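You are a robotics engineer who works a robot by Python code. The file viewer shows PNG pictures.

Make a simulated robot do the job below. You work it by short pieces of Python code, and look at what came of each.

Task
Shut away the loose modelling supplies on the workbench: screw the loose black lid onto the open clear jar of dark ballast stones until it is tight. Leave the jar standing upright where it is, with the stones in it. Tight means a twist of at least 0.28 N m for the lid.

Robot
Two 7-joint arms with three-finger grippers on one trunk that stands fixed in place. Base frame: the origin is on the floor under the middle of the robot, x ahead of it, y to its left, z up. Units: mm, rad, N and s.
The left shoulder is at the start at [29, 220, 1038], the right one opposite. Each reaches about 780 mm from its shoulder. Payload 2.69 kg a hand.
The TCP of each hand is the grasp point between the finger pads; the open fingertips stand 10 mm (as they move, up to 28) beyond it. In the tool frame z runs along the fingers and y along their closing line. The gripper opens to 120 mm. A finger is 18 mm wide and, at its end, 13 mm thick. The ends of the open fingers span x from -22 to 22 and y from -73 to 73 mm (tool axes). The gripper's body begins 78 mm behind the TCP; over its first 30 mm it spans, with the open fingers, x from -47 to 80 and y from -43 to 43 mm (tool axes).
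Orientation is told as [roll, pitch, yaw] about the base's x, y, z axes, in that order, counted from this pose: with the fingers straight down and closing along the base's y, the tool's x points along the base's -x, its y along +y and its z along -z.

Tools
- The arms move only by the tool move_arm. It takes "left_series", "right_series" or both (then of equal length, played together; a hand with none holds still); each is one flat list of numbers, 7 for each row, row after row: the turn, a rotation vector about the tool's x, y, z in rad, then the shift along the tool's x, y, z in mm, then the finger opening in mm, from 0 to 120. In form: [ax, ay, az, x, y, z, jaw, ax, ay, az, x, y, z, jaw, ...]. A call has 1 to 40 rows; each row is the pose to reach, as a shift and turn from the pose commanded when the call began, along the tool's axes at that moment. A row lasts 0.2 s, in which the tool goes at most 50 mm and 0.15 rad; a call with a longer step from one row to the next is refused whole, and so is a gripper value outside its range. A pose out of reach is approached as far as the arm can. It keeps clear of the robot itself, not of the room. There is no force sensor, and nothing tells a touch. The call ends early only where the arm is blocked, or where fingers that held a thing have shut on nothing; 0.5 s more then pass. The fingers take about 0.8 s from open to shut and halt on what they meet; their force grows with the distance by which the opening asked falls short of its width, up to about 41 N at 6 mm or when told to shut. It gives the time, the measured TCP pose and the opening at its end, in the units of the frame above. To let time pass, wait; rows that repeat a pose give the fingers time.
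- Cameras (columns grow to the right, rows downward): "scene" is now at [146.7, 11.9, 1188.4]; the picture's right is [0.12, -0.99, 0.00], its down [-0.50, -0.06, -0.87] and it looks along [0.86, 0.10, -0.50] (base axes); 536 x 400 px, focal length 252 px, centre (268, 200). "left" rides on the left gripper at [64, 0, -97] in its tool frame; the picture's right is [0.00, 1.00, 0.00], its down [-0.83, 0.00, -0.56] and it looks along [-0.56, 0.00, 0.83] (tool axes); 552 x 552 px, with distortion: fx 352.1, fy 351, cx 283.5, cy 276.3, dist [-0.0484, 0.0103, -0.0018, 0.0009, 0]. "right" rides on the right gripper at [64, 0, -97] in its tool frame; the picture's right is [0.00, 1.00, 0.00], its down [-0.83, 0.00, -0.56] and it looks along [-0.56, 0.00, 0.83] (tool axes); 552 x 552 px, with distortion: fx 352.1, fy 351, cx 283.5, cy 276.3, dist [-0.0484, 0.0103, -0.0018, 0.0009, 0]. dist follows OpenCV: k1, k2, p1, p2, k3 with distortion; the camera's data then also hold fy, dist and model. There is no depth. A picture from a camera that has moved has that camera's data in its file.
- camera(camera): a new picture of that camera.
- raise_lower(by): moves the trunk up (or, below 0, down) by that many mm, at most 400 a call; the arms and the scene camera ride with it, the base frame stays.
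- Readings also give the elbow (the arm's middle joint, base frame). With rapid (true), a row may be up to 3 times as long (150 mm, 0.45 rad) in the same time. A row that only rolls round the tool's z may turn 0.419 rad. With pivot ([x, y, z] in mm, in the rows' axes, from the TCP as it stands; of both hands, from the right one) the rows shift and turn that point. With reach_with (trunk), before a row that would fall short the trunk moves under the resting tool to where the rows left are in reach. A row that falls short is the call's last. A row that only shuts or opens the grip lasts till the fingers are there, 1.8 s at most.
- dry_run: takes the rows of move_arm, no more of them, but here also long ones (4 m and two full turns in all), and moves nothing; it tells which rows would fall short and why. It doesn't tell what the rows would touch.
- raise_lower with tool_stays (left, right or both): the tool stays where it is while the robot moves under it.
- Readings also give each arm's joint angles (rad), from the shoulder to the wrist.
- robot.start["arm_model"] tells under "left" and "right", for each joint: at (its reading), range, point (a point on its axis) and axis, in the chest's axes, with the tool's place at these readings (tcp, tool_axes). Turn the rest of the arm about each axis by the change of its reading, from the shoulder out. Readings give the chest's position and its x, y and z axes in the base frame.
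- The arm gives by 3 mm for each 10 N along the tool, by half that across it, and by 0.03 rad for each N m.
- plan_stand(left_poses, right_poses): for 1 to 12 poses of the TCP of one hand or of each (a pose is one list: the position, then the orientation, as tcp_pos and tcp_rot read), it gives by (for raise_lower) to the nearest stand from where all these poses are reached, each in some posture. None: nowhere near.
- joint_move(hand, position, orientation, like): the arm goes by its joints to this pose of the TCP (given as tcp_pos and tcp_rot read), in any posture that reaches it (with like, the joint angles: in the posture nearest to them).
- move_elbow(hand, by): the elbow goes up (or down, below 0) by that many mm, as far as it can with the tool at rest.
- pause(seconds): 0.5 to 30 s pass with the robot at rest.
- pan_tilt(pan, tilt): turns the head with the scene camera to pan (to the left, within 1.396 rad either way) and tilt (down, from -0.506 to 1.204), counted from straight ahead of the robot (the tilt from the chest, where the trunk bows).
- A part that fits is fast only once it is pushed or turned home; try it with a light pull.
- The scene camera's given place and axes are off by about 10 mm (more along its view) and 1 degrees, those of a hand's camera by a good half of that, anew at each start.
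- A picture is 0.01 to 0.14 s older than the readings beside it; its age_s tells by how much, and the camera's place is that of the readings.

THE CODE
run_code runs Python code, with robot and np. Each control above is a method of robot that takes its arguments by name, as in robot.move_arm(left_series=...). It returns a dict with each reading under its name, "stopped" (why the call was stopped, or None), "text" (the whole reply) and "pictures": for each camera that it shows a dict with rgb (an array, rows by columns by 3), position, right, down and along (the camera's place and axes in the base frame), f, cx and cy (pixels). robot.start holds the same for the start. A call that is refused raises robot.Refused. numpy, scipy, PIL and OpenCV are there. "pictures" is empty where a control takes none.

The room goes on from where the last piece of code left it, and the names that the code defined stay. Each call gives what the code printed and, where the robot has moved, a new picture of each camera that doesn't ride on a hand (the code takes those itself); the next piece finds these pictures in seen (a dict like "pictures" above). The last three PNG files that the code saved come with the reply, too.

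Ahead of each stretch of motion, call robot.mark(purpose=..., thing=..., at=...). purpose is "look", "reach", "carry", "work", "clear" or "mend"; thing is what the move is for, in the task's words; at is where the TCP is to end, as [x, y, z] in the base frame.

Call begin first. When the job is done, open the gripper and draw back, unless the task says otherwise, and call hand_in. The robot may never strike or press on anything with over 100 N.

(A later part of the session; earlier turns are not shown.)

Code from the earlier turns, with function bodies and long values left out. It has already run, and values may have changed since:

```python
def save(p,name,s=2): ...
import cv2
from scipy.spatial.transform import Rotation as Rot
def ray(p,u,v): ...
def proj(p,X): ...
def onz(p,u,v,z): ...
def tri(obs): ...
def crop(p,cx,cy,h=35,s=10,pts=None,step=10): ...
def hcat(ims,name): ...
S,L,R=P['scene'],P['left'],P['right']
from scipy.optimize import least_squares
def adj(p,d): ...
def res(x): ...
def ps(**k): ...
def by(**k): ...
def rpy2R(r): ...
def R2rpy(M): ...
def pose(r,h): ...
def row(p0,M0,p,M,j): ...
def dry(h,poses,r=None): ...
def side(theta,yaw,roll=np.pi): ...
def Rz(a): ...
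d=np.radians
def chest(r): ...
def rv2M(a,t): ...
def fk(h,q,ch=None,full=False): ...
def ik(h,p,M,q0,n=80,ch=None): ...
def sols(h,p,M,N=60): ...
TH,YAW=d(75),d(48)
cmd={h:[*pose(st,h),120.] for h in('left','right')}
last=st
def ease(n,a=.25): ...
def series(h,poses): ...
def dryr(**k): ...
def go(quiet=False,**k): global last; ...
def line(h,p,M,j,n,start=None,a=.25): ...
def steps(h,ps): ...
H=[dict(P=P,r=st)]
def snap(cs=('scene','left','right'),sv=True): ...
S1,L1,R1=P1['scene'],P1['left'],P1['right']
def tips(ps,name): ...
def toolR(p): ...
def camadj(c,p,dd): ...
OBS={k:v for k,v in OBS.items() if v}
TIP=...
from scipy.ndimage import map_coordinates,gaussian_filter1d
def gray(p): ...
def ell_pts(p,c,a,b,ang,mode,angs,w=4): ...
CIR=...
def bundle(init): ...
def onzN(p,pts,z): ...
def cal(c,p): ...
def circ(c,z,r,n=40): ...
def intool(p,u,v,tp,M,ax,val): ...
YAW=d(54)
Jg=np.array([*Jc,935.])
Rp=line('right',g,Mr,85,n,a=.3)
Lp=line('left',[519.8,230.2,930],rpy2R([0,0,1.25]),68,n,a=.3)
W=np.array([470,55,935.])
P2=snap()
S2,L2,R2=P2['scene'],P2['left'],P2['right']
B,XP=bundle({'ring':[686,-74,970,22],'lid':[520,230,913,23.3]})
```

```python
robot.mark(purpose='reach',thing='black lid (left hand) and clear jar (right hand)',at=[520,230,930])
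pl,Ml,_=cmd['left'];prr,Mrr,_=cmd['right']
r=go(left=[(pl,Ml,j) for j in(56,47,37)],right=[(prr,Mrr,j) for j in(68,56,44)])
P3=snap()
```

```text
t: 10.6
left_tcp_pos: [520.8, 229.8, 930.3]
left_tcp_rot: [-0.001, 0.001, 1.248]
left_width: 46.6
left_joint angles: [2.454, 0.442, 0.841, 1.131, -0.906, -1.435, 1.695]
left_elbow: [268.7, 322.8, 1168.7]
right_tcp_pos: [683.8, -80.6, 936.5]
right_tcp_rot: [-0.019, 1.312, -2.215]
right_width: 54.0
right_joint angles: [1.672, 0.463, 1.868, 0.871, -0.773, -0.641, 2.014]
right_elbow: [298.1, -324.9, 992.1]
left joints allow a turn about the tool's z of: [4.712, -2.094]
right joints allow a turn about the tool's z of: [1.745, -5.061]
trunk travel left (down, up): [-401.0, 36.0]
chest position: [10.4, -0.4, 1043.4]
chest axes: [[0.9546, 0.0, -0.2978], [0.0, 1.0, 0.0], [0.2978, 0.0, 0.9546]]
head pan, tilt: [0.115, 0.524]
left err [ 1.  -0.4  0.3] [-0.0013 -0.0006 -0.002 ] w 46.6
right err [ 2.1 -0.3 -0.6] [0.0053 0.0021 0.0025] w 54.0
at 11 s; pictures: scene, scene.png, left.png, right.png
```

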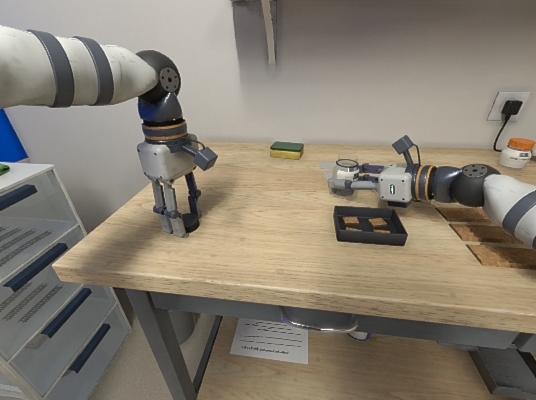

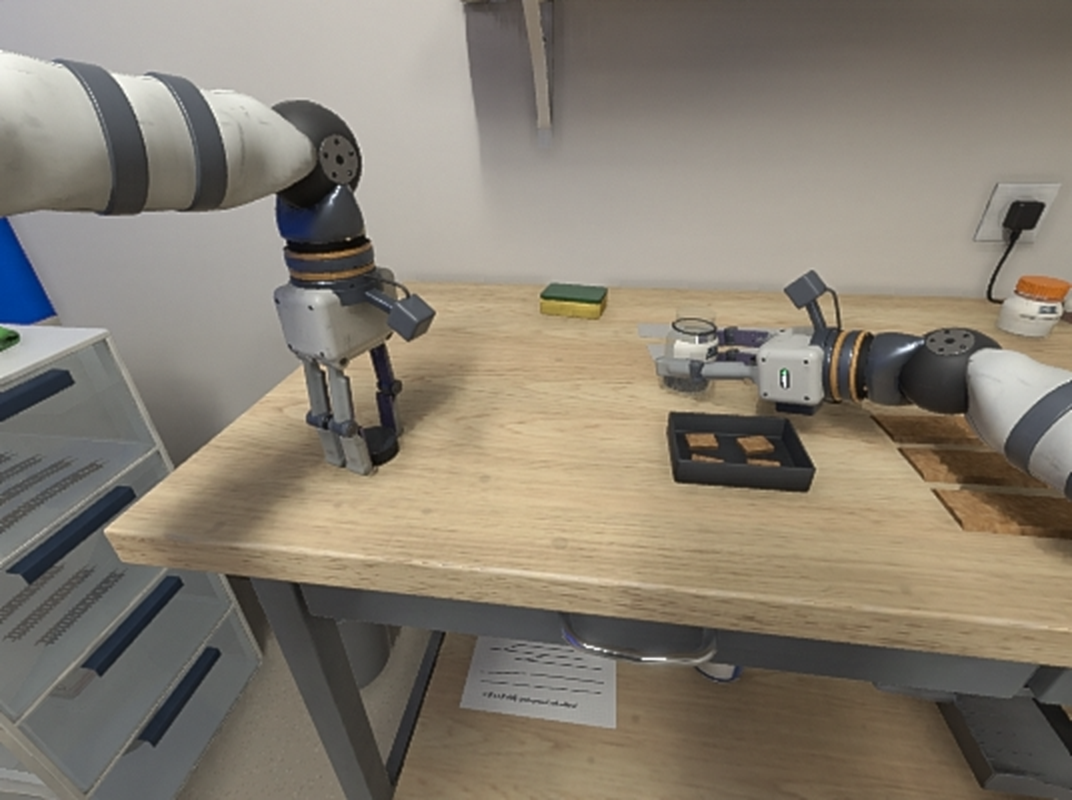

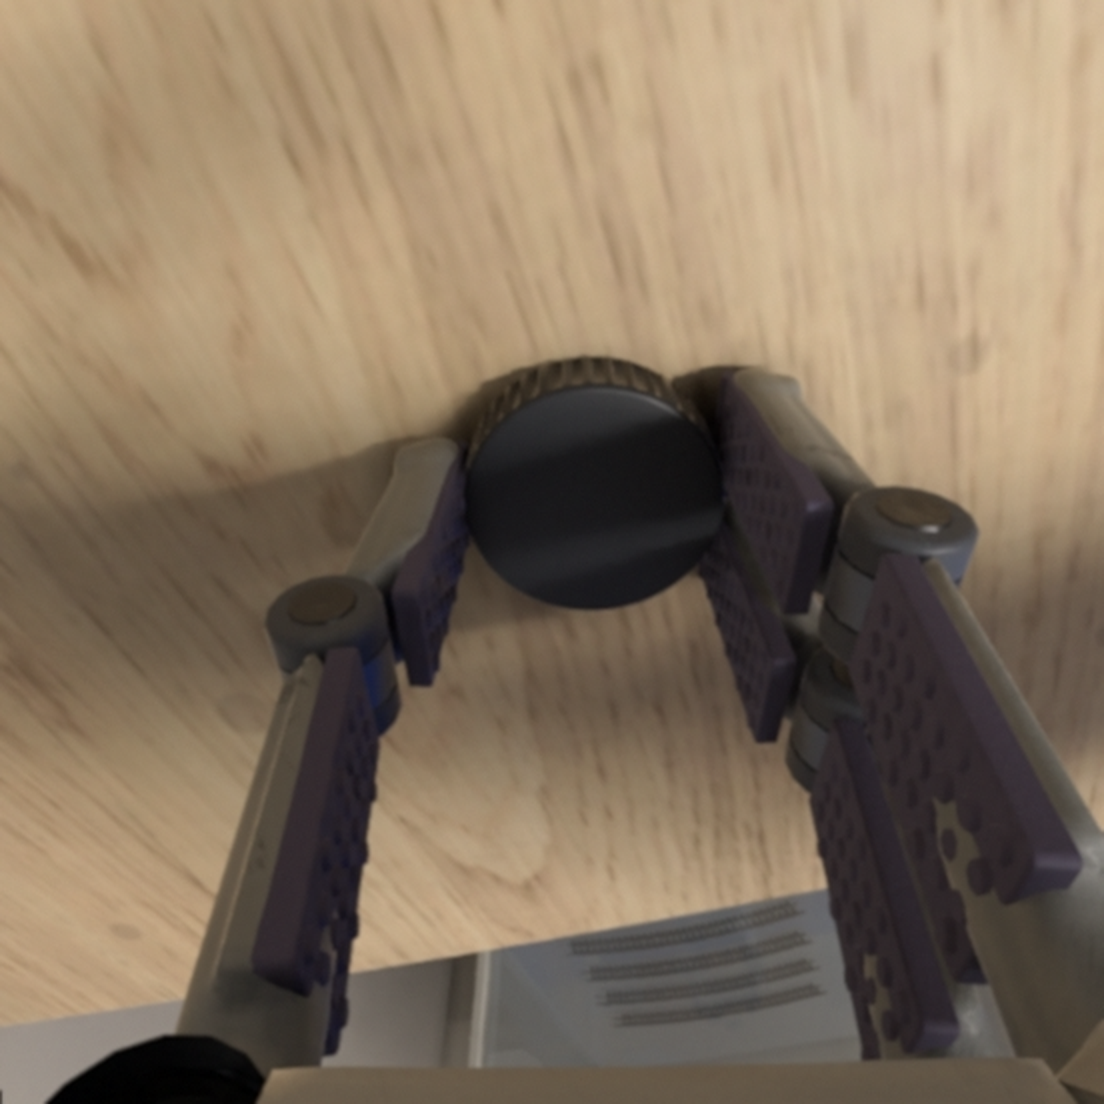

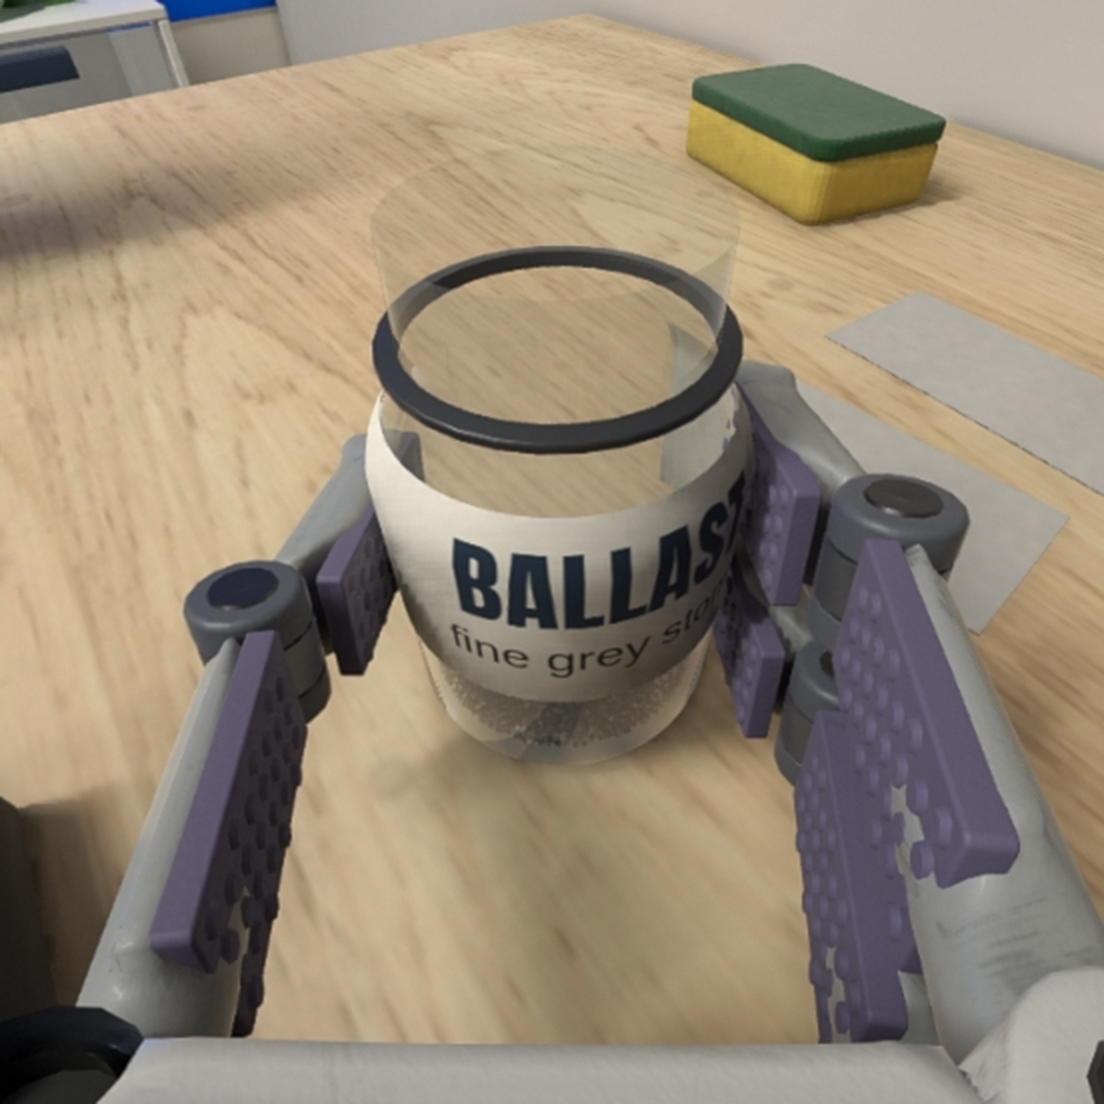

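```python
g_home=cmd['right'][0].copy();M_home=cmd['right'][1].copy()
def ss(t,a,b):
    x=np.clip((t-a)/(b-a),0,1);return x*x*(3-2*x)
n=24;Rp=[];Lp=[];pl=cmd['left'][0];LW=np.array([470.3,55,1031.])
for i in range(1,n+1):
    f=ss(i,1.5,15);z=45*(ss(i,0,5)-ss(i,11.5,18))
    M=side(TH,YAW+(d(82)-YAW)*f);Rp.append((Jg+(W-Jg)*f+[0,0,z]-8*M[:,2],M,44))
    f=ss(i,5,22);p=pl+(LW-pl)*f;p[2]=pl[2]+(1050-pl[2])*ss(i,0,14)+(LW[2]-1050)*ss(i,18,24)
    Lp.append((p,rpy2R([0,0,1.25+.85*ss(i,3,22)]),37))
print(steps('right',Rp),steps('left',Lp))
for a,b in zip(Rp[::2],Lp[::2]):print(a[0].round(),b[0].round())
dryr(left=Lp,right=Rp)
ex=[(np.array([470.3,55,1008-k*.4]),rpy2R([0,0,2.1-.4*k]),37) for k in range(15)]
dryr(left=Lp[3::4]+ex[:11],right=Rp[3::4]+[Rp[-1]]*11)
```

```text
(np.float64(27.5), 0.054) (np.float64(17.0), 0.067)
[682. -80. 942.] [520. 230. 932.]
[674. -76. 966.] [520. 230. 944.]
[646. -59. 982.] [520. 230. 965.]
[604. -34. 982.] [518. 223. 990.]
[558.  -6. 982.] [ 513.  206. 1015.]
[514.  20. 982.] [ 506.  180. 1036.]
[482.  40. 976.] [ 497.  150. 1048.]
[469.  47. 957.] [ 489.  120. 1050.]
[469.  47. 940.] [ 481.   92. 1050.]
[469.  47. 937.] [ 474.   69. 1049.]
[469.  47. 937.] [ 471.   57. 1040.]
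[469.  47. 937.] [ 470.   55. 1032.]
dry: every row is in reach
dry: left hand would fall short: row 17 (row 17: joint 2, 7 at its end (1 is at the shoulder); short by 2.0 mm and 1.518 rad; another posture of the arm reaches the last pose; with reach_with the robot looks for a place from which the rows are in reach)
at 11 s; pictures: scene
```

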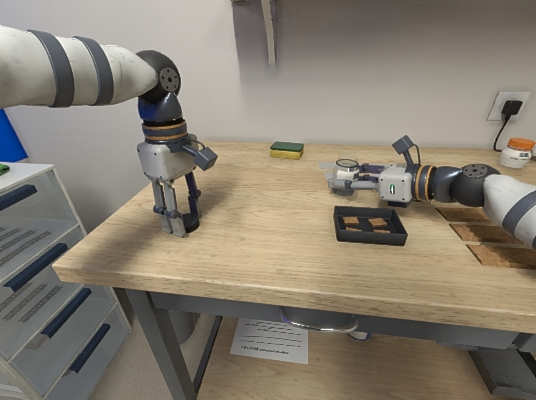

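```python
ls=series('left',Lp[3::4]+ex)
for k in range(15):ls[7*(6+k):7*(6+k)+3]=[0.,0.,float(1.25-(2.1-.4*k))]
print(robot.dry_run(left_series=ls,right_series=series('right',Rp[3::4]+[Rp[-1]]*15))['text'])
```

```text
every row is in reach
at 11 s; pictures: scene
```

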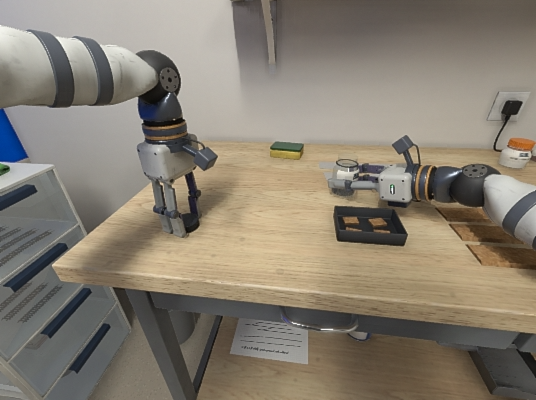

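```python
robot.mark(purpose='carry',thing='clear jar into reach, black lid over its neck',at=[470,55,1031])
r=go(left=Lp,right=Rp)
P4=snap()
```

```text
t: 15.8
left_tcp_pos: [471.1, 55.3, 1030.8]
left_tcp_rot: [0.002, -0.001, 2.096]
left_width: 46.6
left_joint angles: [2.644, 0.035, 0.86, 1.005, -0.59, -1.571, 2.77]
left_elbow: [251.1, 208.5, 1228.3]
right_tcp_pos: [469.6, 48.2, 937.2]
right_tcp_rot: [0.009, 1.311, -1.702]
right_width: 54.0
right_joint angles: [1.641, 0.649, 1.738, 1.674, -0.815, -0.522, 2.159]
right_elbow: [274.4, -373.3, 987.4]
left joints allow a turn about the tool's z of: [5.934, -0.698]
right joints allow a turn about the tool's z of: [2.269, -5.411]
trunk travel left (down, up): [-401.0, 36.0]
chest position: [10.5, 0.1, 1043.2]
chest axes: [[0.9559, 0.0, -0.2936], [0.0, 1.0, 0.0], [0.2936, 0.0, 0.9559]]
head pan, tilt: [0.115, 0.524]
left err [ 0.8  0.3 -0.2] [-0.0001  0.0022 -0.004 ] w 46.6
right err [0.7 0.9 0.1] [ 0.0017 -0.0026 -0.0003] w 54.0
at 16 s; pictures: scene, scene.png, left.png, right.png
```

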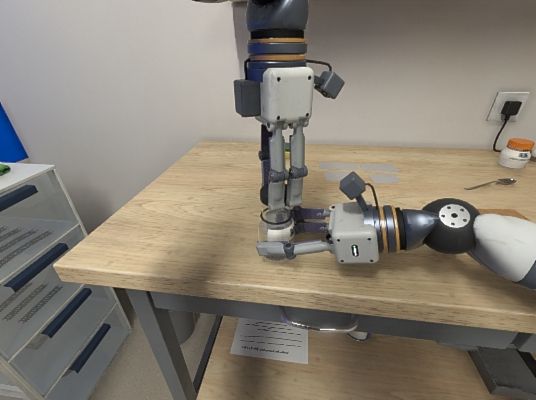

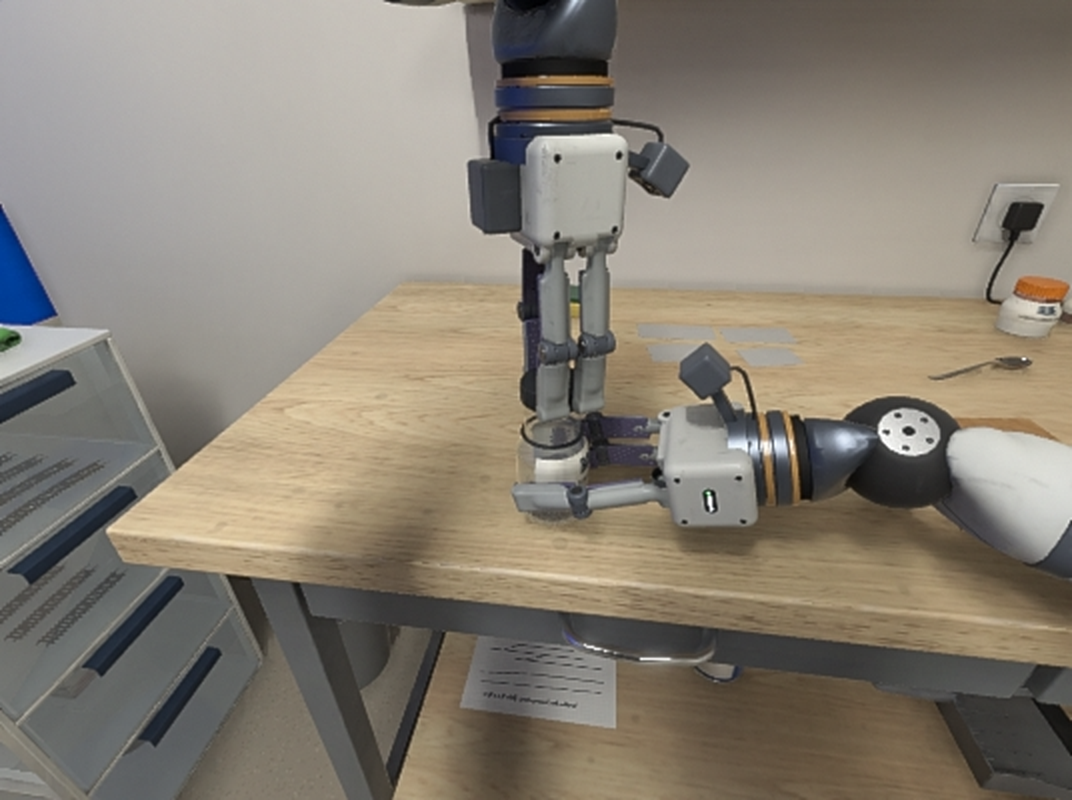

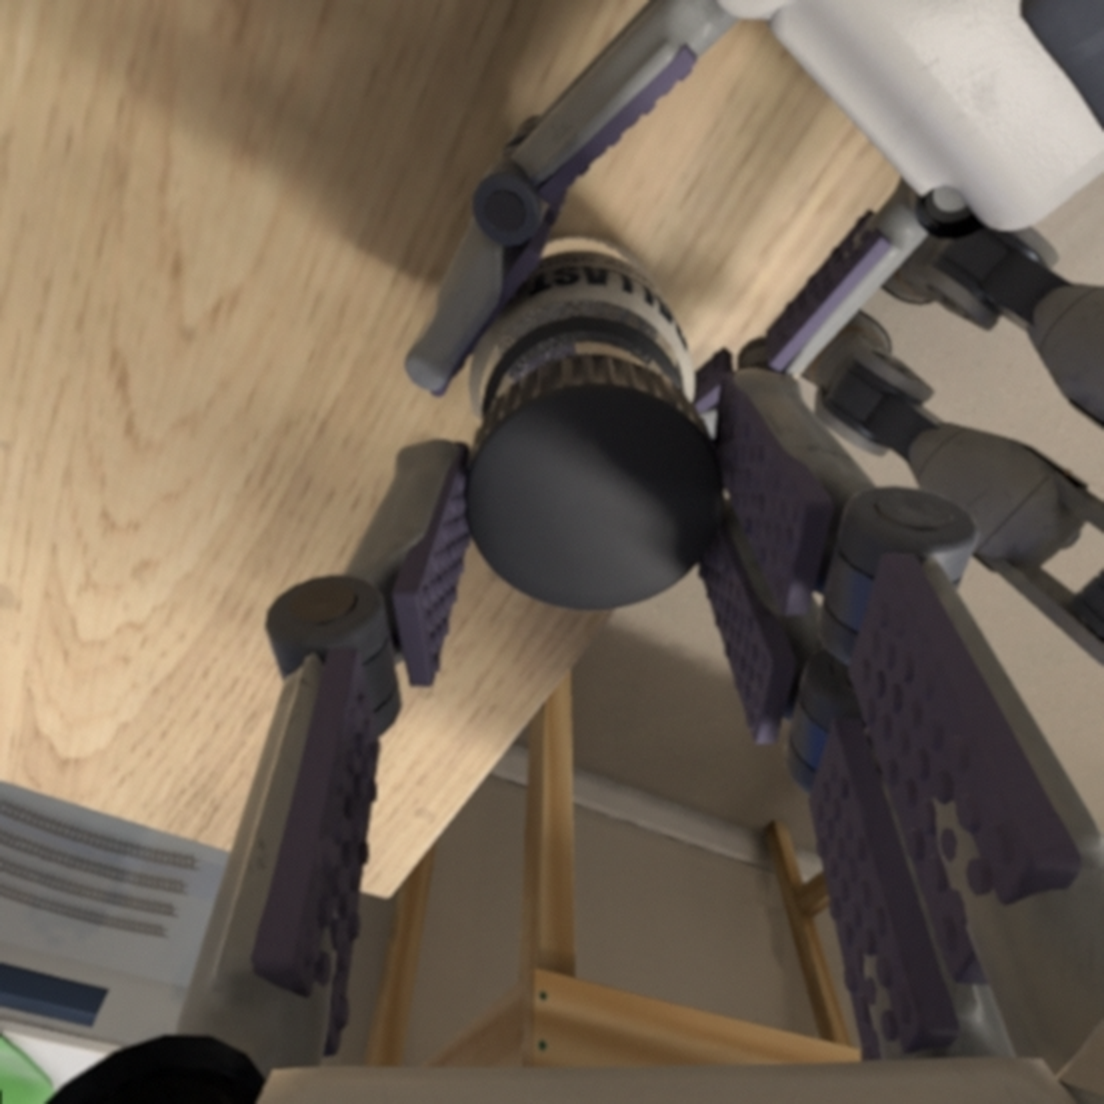

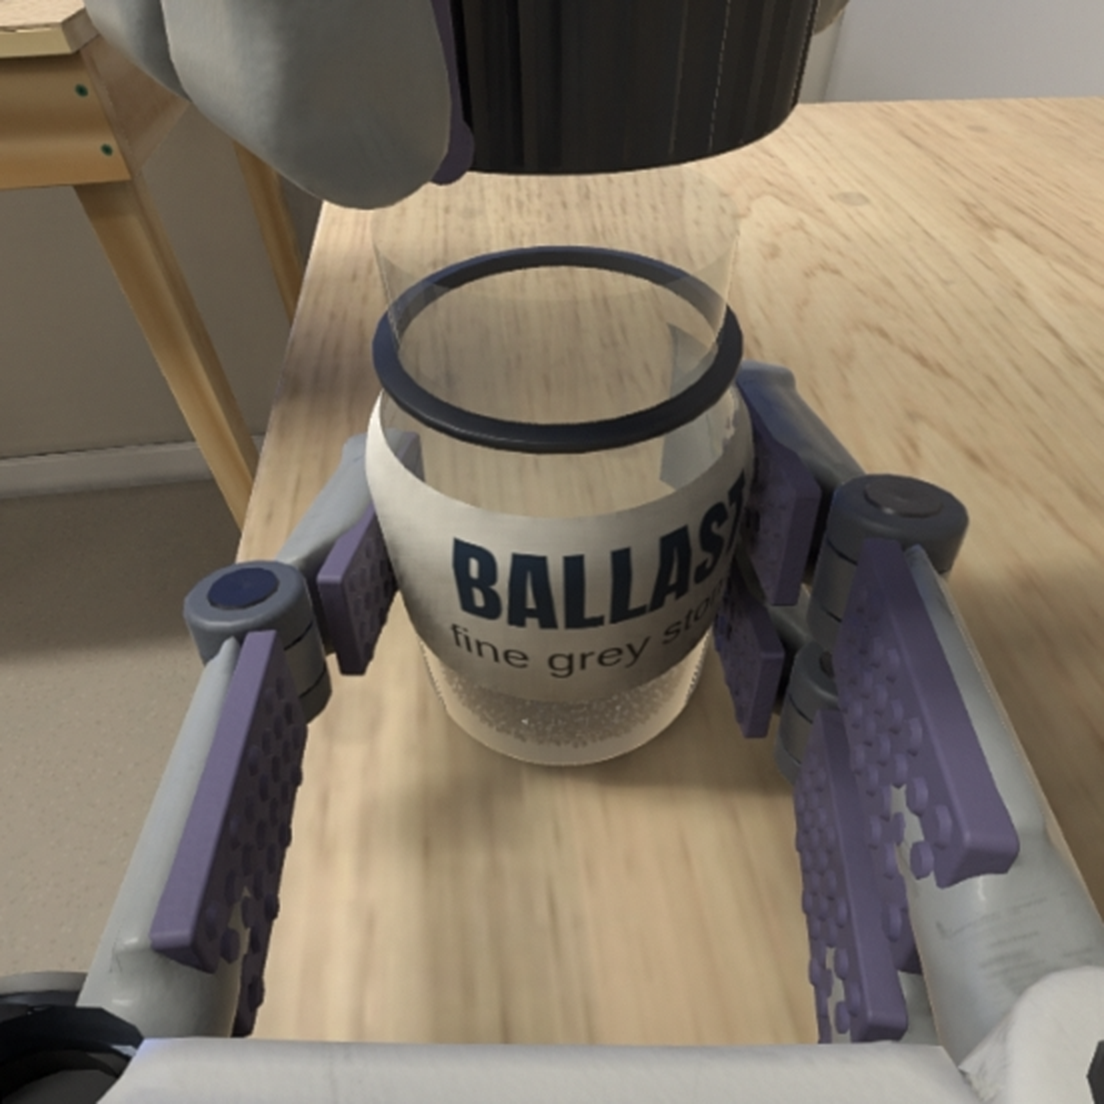

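```python
S4,L4,R4=P4['scene'],P4['left'],P4['right'];L4c,R4c=cal('left',L4),cal('right',R4)
def cres(c,pts,cc):
    X=onzN(c,pts,cc[2]);dd=X-cc[:3];dd/=np.linalg.norm(dd,axis=1)[:,None]
    t=np.linspace(0,2*np.pi,1441);a=proj(c,np.c_[cc[0]+cc[3]*np.cos(t),cc[1]+cc[3]*np.sin(t),np.full(len(t),cc[2])])
    i=np.argmin(((np.array(pts)[:,None]-a[None,:-1])**2).sum(2),1);b=a[i+1]-a[i];b/=np.linalg.norm(b,axis=1)[:,None];e=pts-a[i]
    return e[:,0]*b[:,1]-e[:,1]*b[:,0]
def cfit(c,pts,x0,r):
    so=least_squares(lambda x:cres(c,pts,np.r_[x,r]),x0,diff_step=1e-6);return so.x.round(2),np.abs(so.fun).max().round(2)
ringR=ell_pts(R4,(278.5,173.5),87,46,0,'dark',[30,45,60,75,90,105,120,135,150,235,250,265,280,295,310],11)
print('ring in R',cfit(R4c,ringR,[470,55,971],21.85))
def vedge(p,us,v0,v1,sg=1):
    G=gray(p);o=[]
    for u in us:
        s=np.arange(v0,v1,.1);v=map_coordinates(G,[s,np.full(len(s),u)],order=3);o.append((u,s[np.argmax(sg*gaussian_filter1d(v,5,order=1))]))
    return np.array(o,float)
lidR=vedge(R4,range(245,396,10),45,95)
for rr in(23.3,23.6):print('lid bottom in R',cfit(R4c,lidR,[470,55,1001],rr))
pl,Ml=pose(last,'left');print('lid by left tool',pl+Ml@[.3,-.1,30.2])
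rg=cfit(R4c,ringR,[470,55,971],21.85)[0]
hcat([crop(L4,292,190,70,6,np.r_[proj(L4c,circ(rg,rg[2],21.85,60))]),crop(R4,290,130,125,4,np.r_[lidR,ringR,proj(R4c,circ(rg,987,20.4,60))])],'a.png')
```

```text
ring in R (array([470.59,  56.07, 971.02]), np.float64(0.93))
lid bottom in R (array([470.45,  54.43, 999.73]), np.float64(0.18))
lid bottom in R (array([470.57,  55.46, 999.46]), np.float64(0.18))
lid by left tool [ 471.26953732   55.08641833 1000.5995755 ]
at 16 s; pictures: a.png
```

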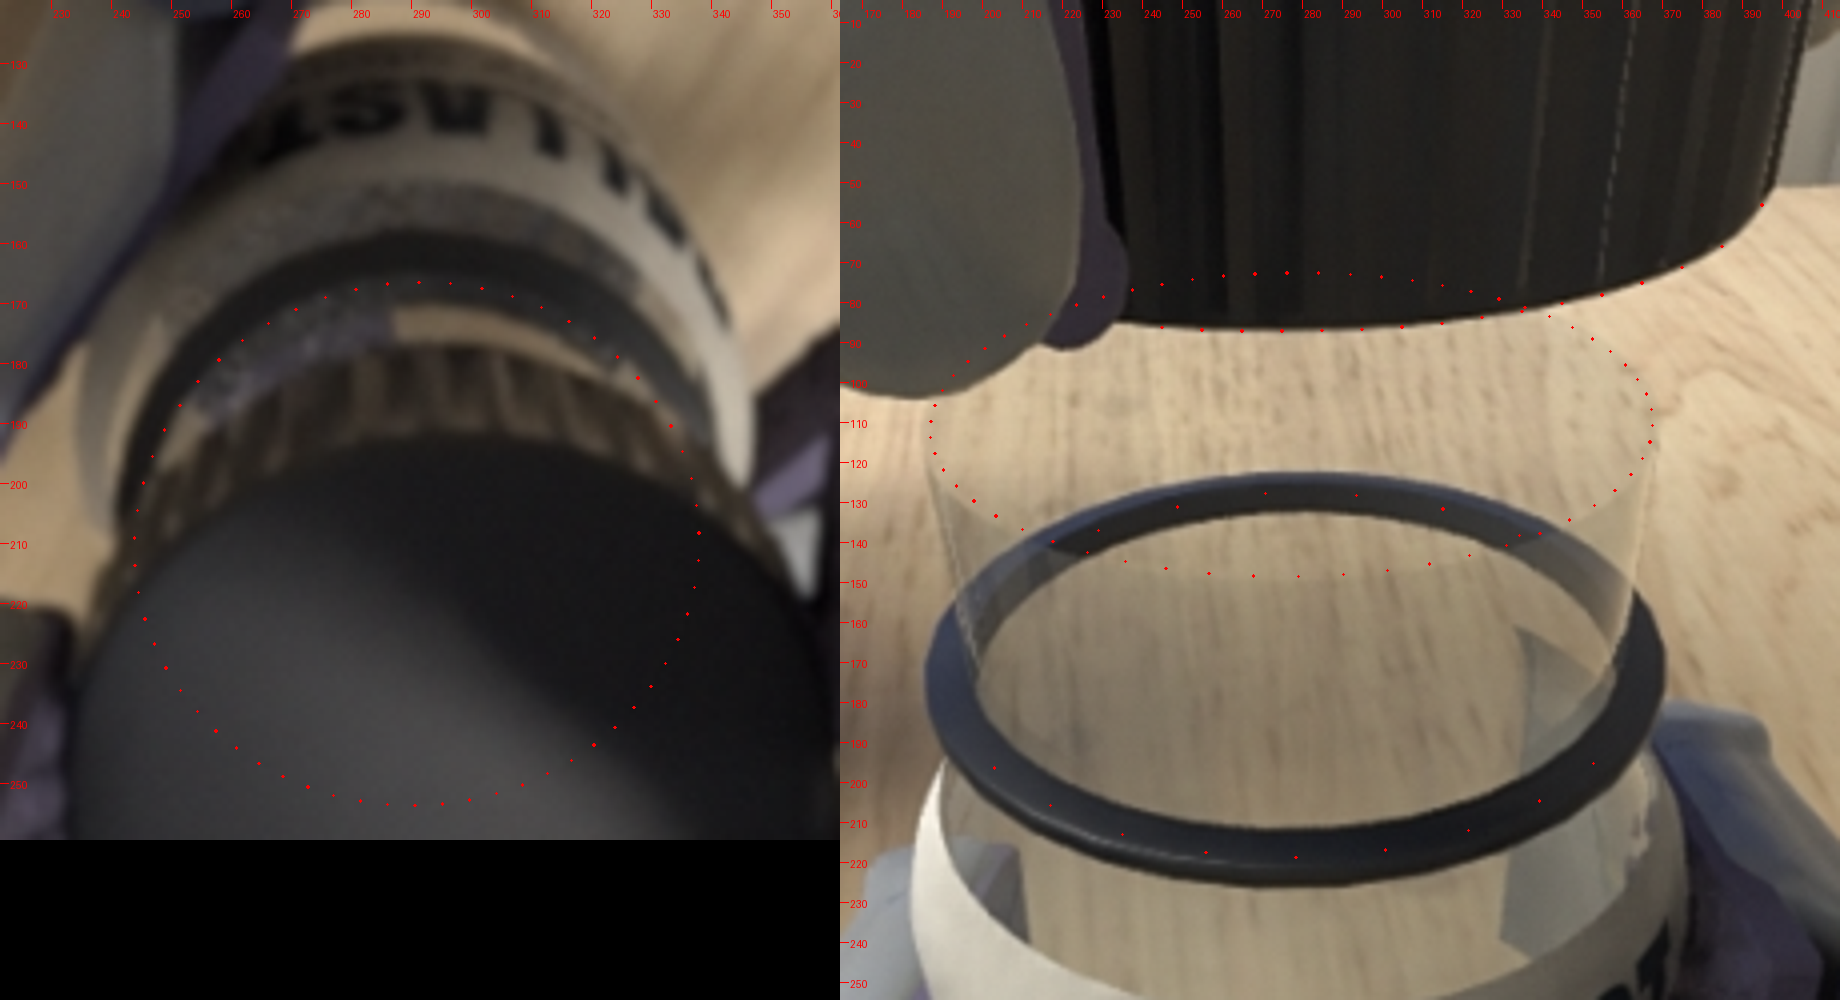

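```python
robot.mark(purpose='carry',thing='black lid onto the jar',at=[470.4,55.4,1010])
r=go(left=line('left',[470.4,55.4,1010],cmd['left'][1],37,7,a=.35))
P5=snap()
def lidfit(Q,us=range(245,386,10),v0=120,v1=225,show=True):
    p=Q['right'];c=cal('right',p);G=gray(p);pts=[]
    for u in us:
        col=G[v0:v1,u];k=np.nonzero((col[:-1]<85)&(col[1:]>=85))[0]
        if len(k):pts.append(vedge(p,[u],v0+k[0]-3,v0+k[0]+4)[0])
    pts=np.array(pts);print('lid',cfit(c,pts,[470,55,979],23.5),'ring(as before)',cfit(c,ringR,[470,55,971],21.85))
    return pts
pts=lidfit(P5,range(245,366,10))
```

```text
t: 17.7
left_tcp_pos: [471.6, 55.8, 1010.8]
left_tcp_rot: [0.001, 0.0, 2.096]
left_width: 46.6
left_joint angles: [2.637, 0.052, 0.841, 1.082, -0.597, -1.497, 2.786]
left_elbow: [252.8, 215.2, 1227.0]
right_tcp_pos: [469.6, 48.0, 937.1]
right_tcp_rot: [-0.009, 1.312, -1.718]
right_width: 54.0
right_joint angles: [1.642, 0.649, 1.738, 1.672, -0.813, -0.524, 2.162]
right_elbow: [274.4, -373.3, 987.4]
left joints allow a turn about the tool's z of: [5.934, -0.698]
trunk travel left (down, up): [-401.0, 36.0]
chest position: [10.4, 0.1, 1043.2]
chest axes: [[0.9559, 0.0, -0.2937], [0.0, 1.0, 0.0], [0.2937, 0.0, 0.9559]]
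head pan, tilt: [0.115, 0.522]
left err [1.2 0.4 0.8] [-0.0005  0.0009 -0.004 ] w 46.6
right err [0.7 0.7 0. ] [0.0033 0.0019 0.0011] w 54.0
lid (array([ 444.54,  -68.37, 1066.7 ]), np.float64(11.06)) ring(as before) (array([471.  ,  55.98, 971.47]), np.float64(0.9))
at 18 s; pictures: scene, scene.png, left.png, right.png
```

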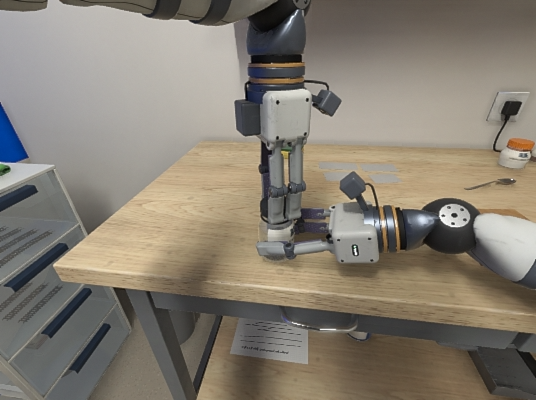

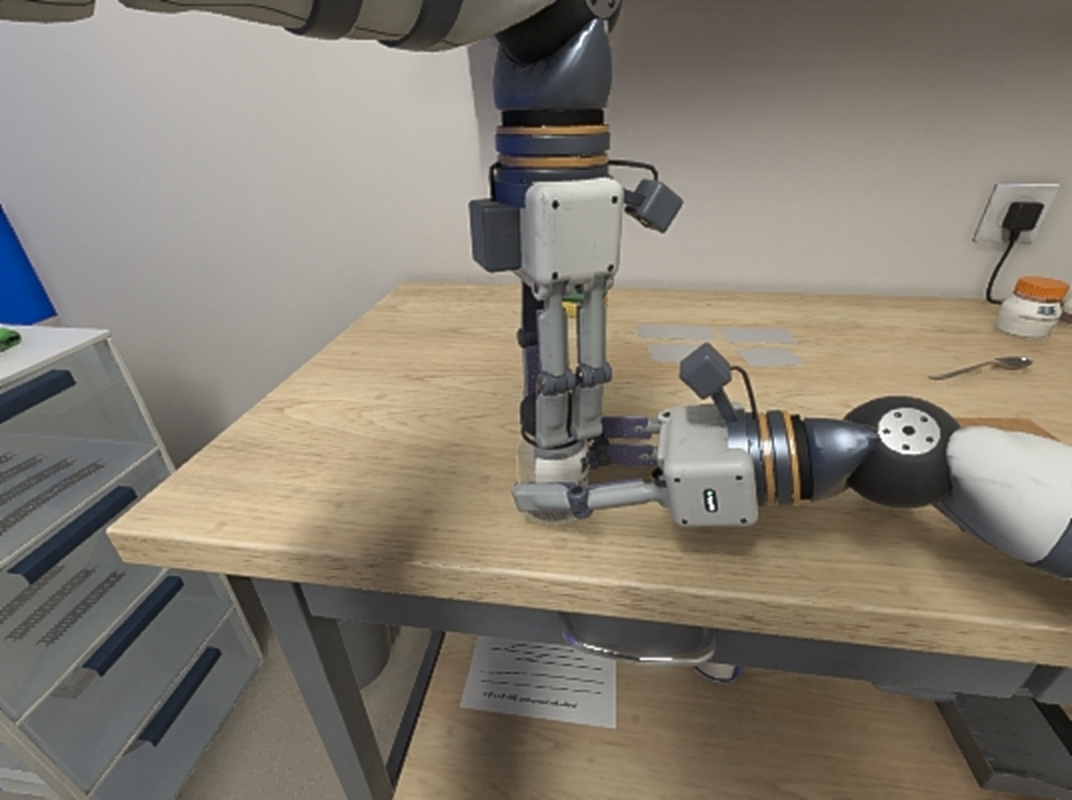

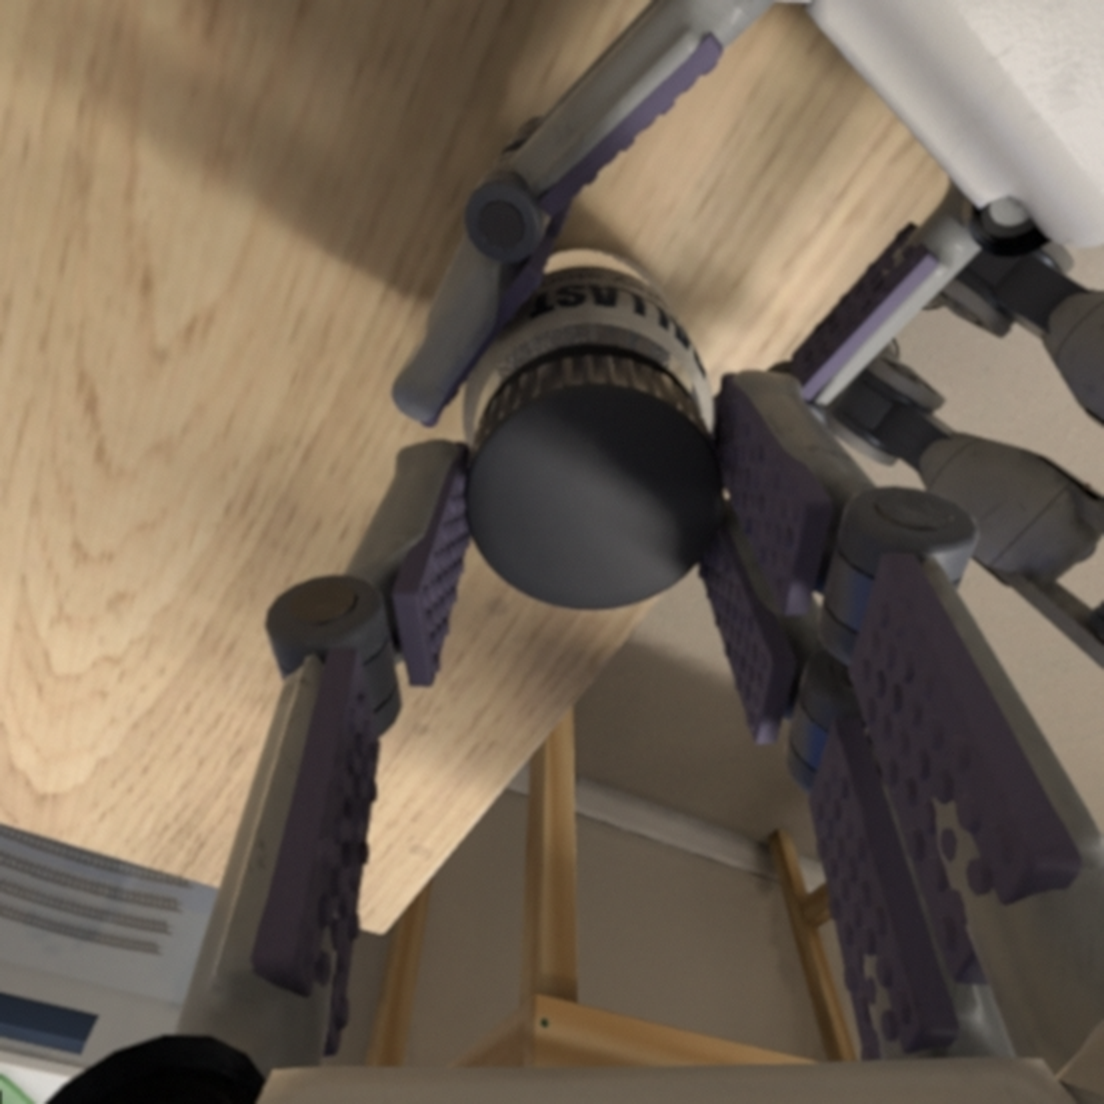

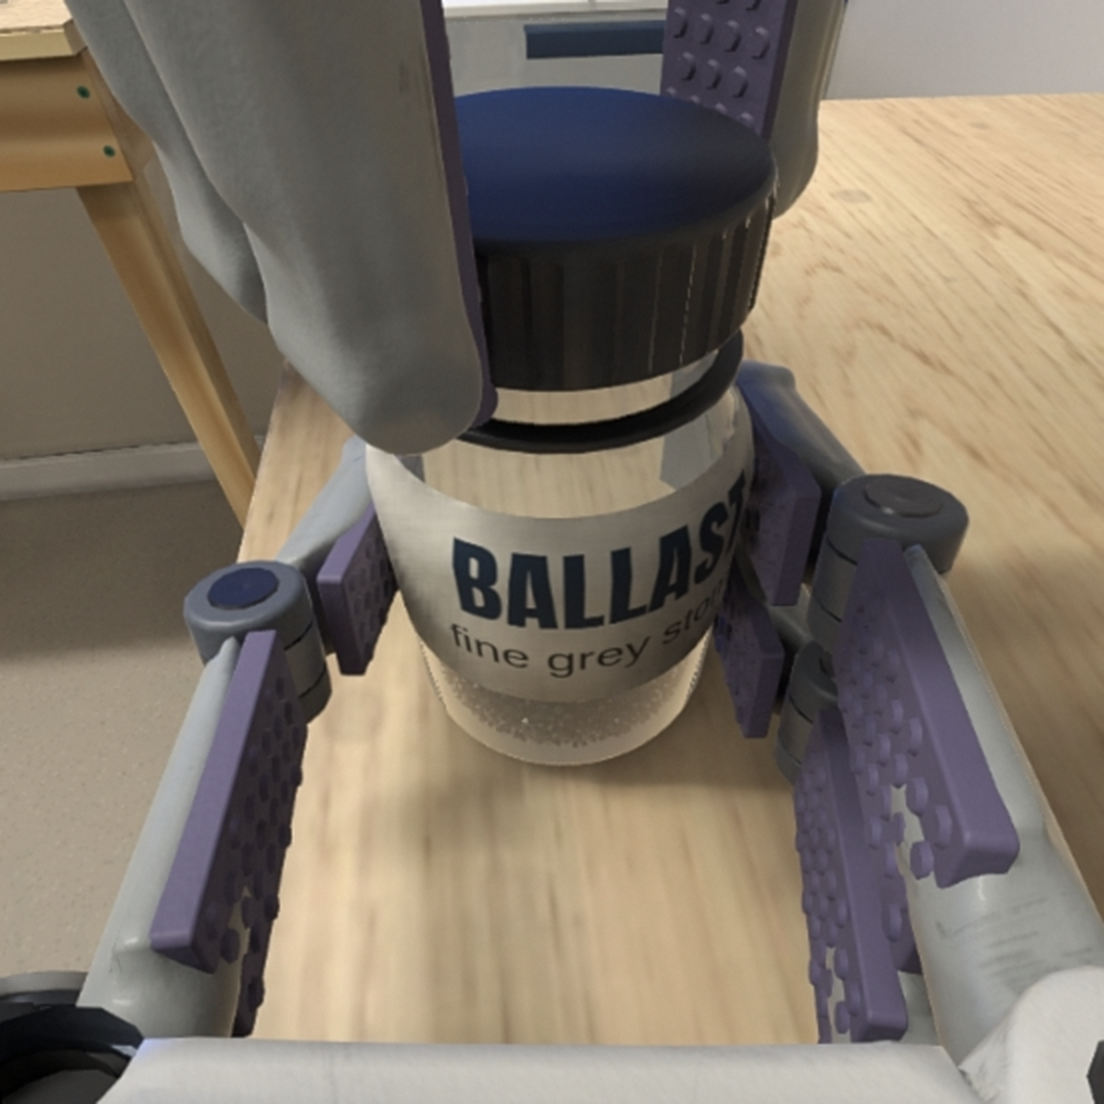

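```python
R5=P5['right'];R5c=cal('right',R5)
pts=vedge(R5,range(252,340,8),178,202)
rg=cfit(R5c,ringR,[470,55,971],21.85)[0]
def lidz(Q,pts,r=23.5):
    so=least_squares(lambda z:cres(R5c,pts,np.r_[rg[:2],z,r]),[980.],diff_step=1e-6);return round(so.x[0],2),np.abs(so.fun).max().round(2)
print(rg,cfit(R5c,pts,[470,55,979],23.5),lidz(P5,pts))
top=vedge(R5,range(240,325,8),36,56,-1);print('top',lidz(P5,top,23.0))
print(fk('left',last['left_joint angles'],chest(last))[0],fk('left',H[4]['r']['left_joint angles'],chest(H[4]['r']))[0])
```

```text
[471.    55.98 971.47] (array([471.01,  56.17, 978.87]), np.float64(0.18)) (np.float64(979.01), np.float64(0.16))
top (np.float64(993.88), np.float64(0.14))
[ 471.23585161   55.59002995 1009.63431433] [ 470.84555085   54.77876705 1030.65279932]
at 18 s; pictures: none, as the robot has not moved
```

```python
def turn(ang,dz,n,press=0,j=None,a=.25):
    global last
    p,M,j0=cmd['left'];j=j0 if j is None else j;s=[]
    if press:
        for f in(.5,1):s+=[0,0,0,0,0,press*f,j]
    for f in ease(n,a):s+=[0,0,ang*f,0,0,press+dz*f,j]
    r=robot.move_arm(left_series=[float(v) for v in s]);last=r
    cmd['left']=[p+M@[0,0,press+dz],M@Rz(ang),j]
    print(r['stopped'],r['t'],'cmd z',cmd['left'][0][2],r['left_joint angles'],r['right_joint angles'])
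    for h in cmd:
        p,M=pose(r,h);print(h,'err',(p-cmd[h][0]).round(1),Rot.from_matrix(M@cmd[h][1].T).as_rotvec().round(4),'w',r[h+'_width'])
    return r
robot.mark(purpose='work',thing='screw the black lid onto the jar',at=[470.4,55.4,1006.8])
r=turn(1.6,.7,9,press=2.5)
P6=snap(('left','right'))
```

```text
None 20.5 cmd z 1006.8 [2.508, 0.138, 1.114, 1.089, -0.857, -1.593, 1.311] [1.639, 0.649, 1.737, 1.67, -0.815, -0.522, 2.161]
left err [ 0.8 -1.5  2.3] [-0.003  -0.0028  0.002 ] w 46.6
right err [0.5 0.9 0. ] [ 0.001   0.0001 -0.0016] w 54.0
at 21 s; pictures: scene, left.png, right.png
```

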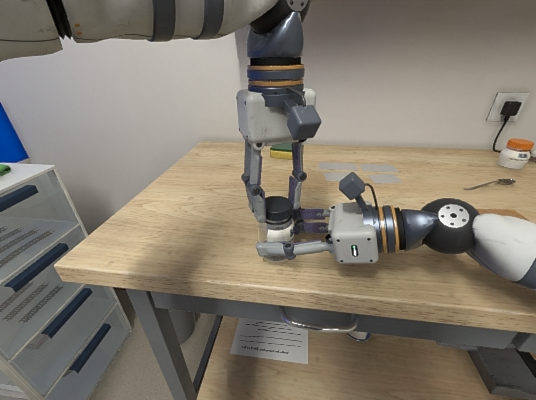

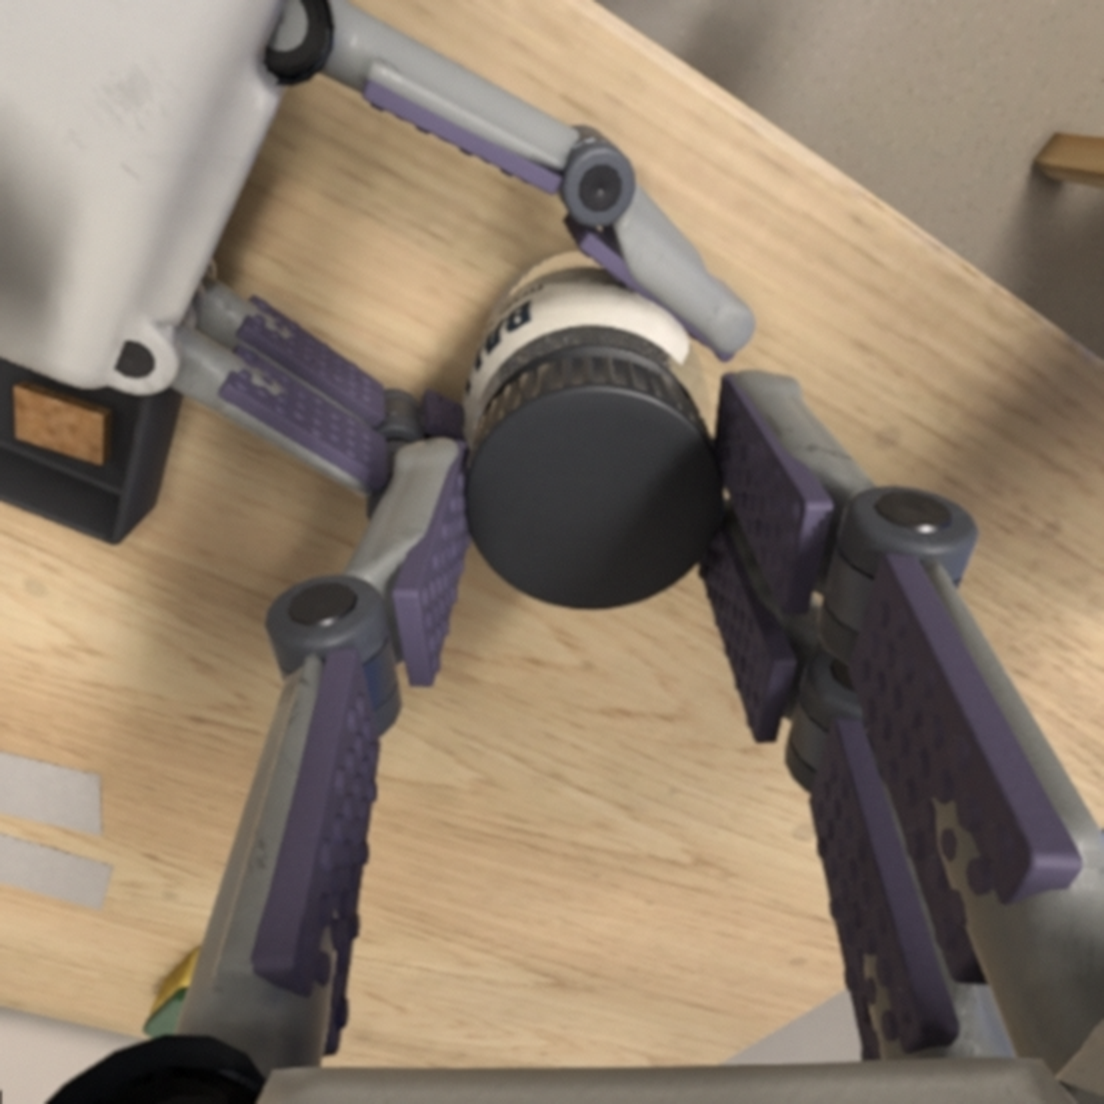

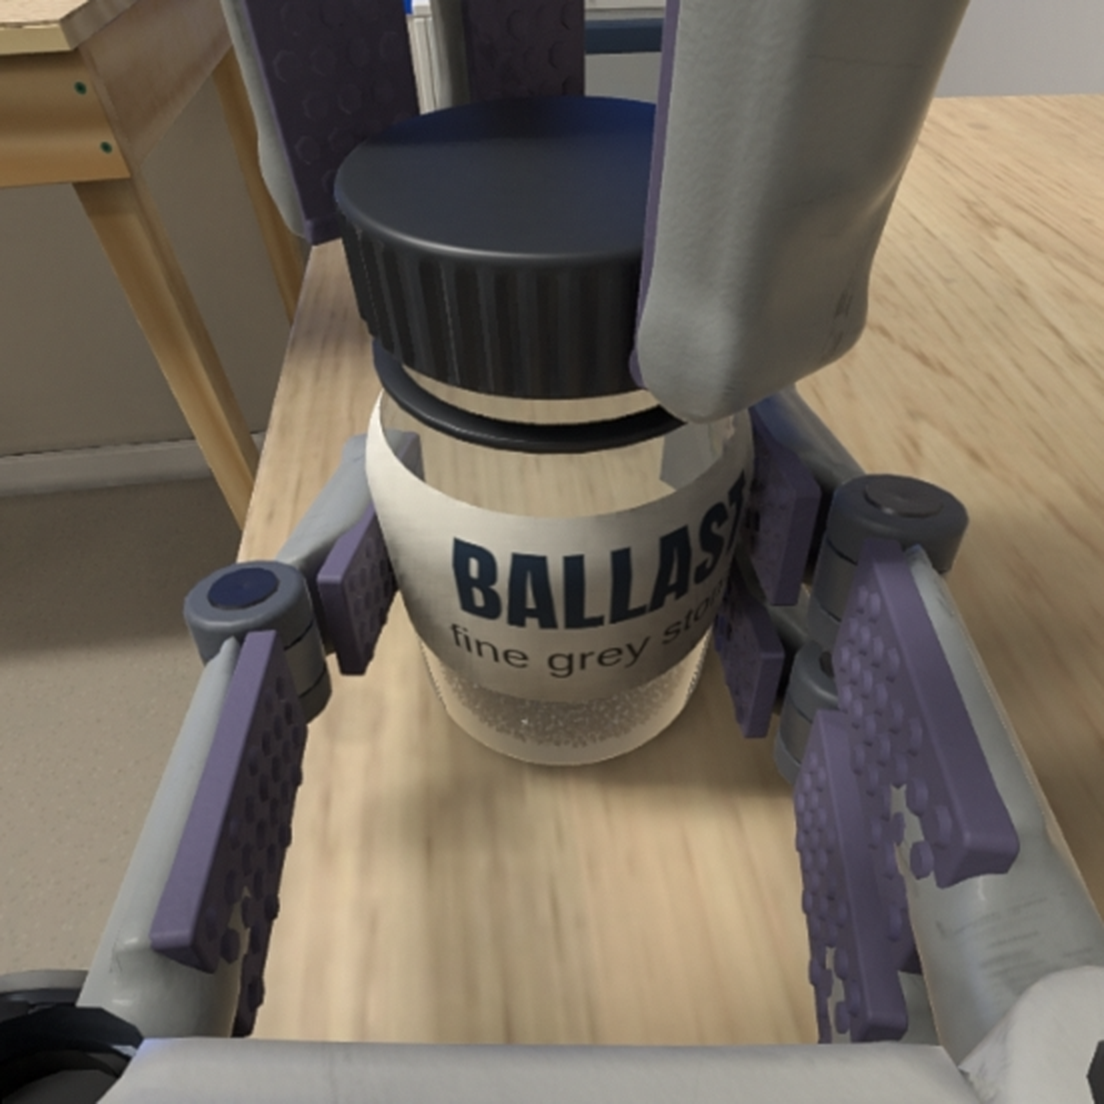

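```python
def shift(a,b,box):
    x0,y0,x1,y1=box;A=gray(a).astype(np.float32);Bm=gray(b).astype(np.float32);m=30
    rr=cv2.matchTemplate(Bm[y0-m:y1+m,x0-m:x1+m],A[y0:y1,x0:x1],cv2.TM_CCOEFF_NORMED)
    rr2=cv2.resize(rr,None,fx=10,fy=10,interpolation=cv2.INTER_CUBIC);_,v,_,l=cv2.minMaxLoc(rr2)
    return round((l[0]-4.5)/10-m,1),round((l[1]-4.5)/10-m,1),round(v,2)
def status(Q,us):
    p=Q['right'];pts=vedge(p,us,185,214)
    print('lid z',lidz(Q,pts),'label shift',shift(R5,p,(225,268,330,320)))
status(P6,range(235,310,10))
r=turn(2.6,1.0,11)
P7=snap(('left','right'))
```

```text
lid z (np.float64(977.97), np.float64(0.17)) label shift (-0.1, 0.1, 0.97)
None 23.0 cmd z 1005.8 [2.334, 0.192, 1.456, 1.098, -1.15, -1.754, -1.173] [1.639, 0.649, 1.737, 1.672, -0.815, -0.52, 2.161]
left err [ 1.3 -1.5  2.8] [-0.0034 -0.0038  0.007 ] w 46.6
right err [0.6 1.1 0. ] [ 0.0029 -0.0007 -0.0015] w 54.0
at 23 s; pictures: scene, left.png, right.png
```

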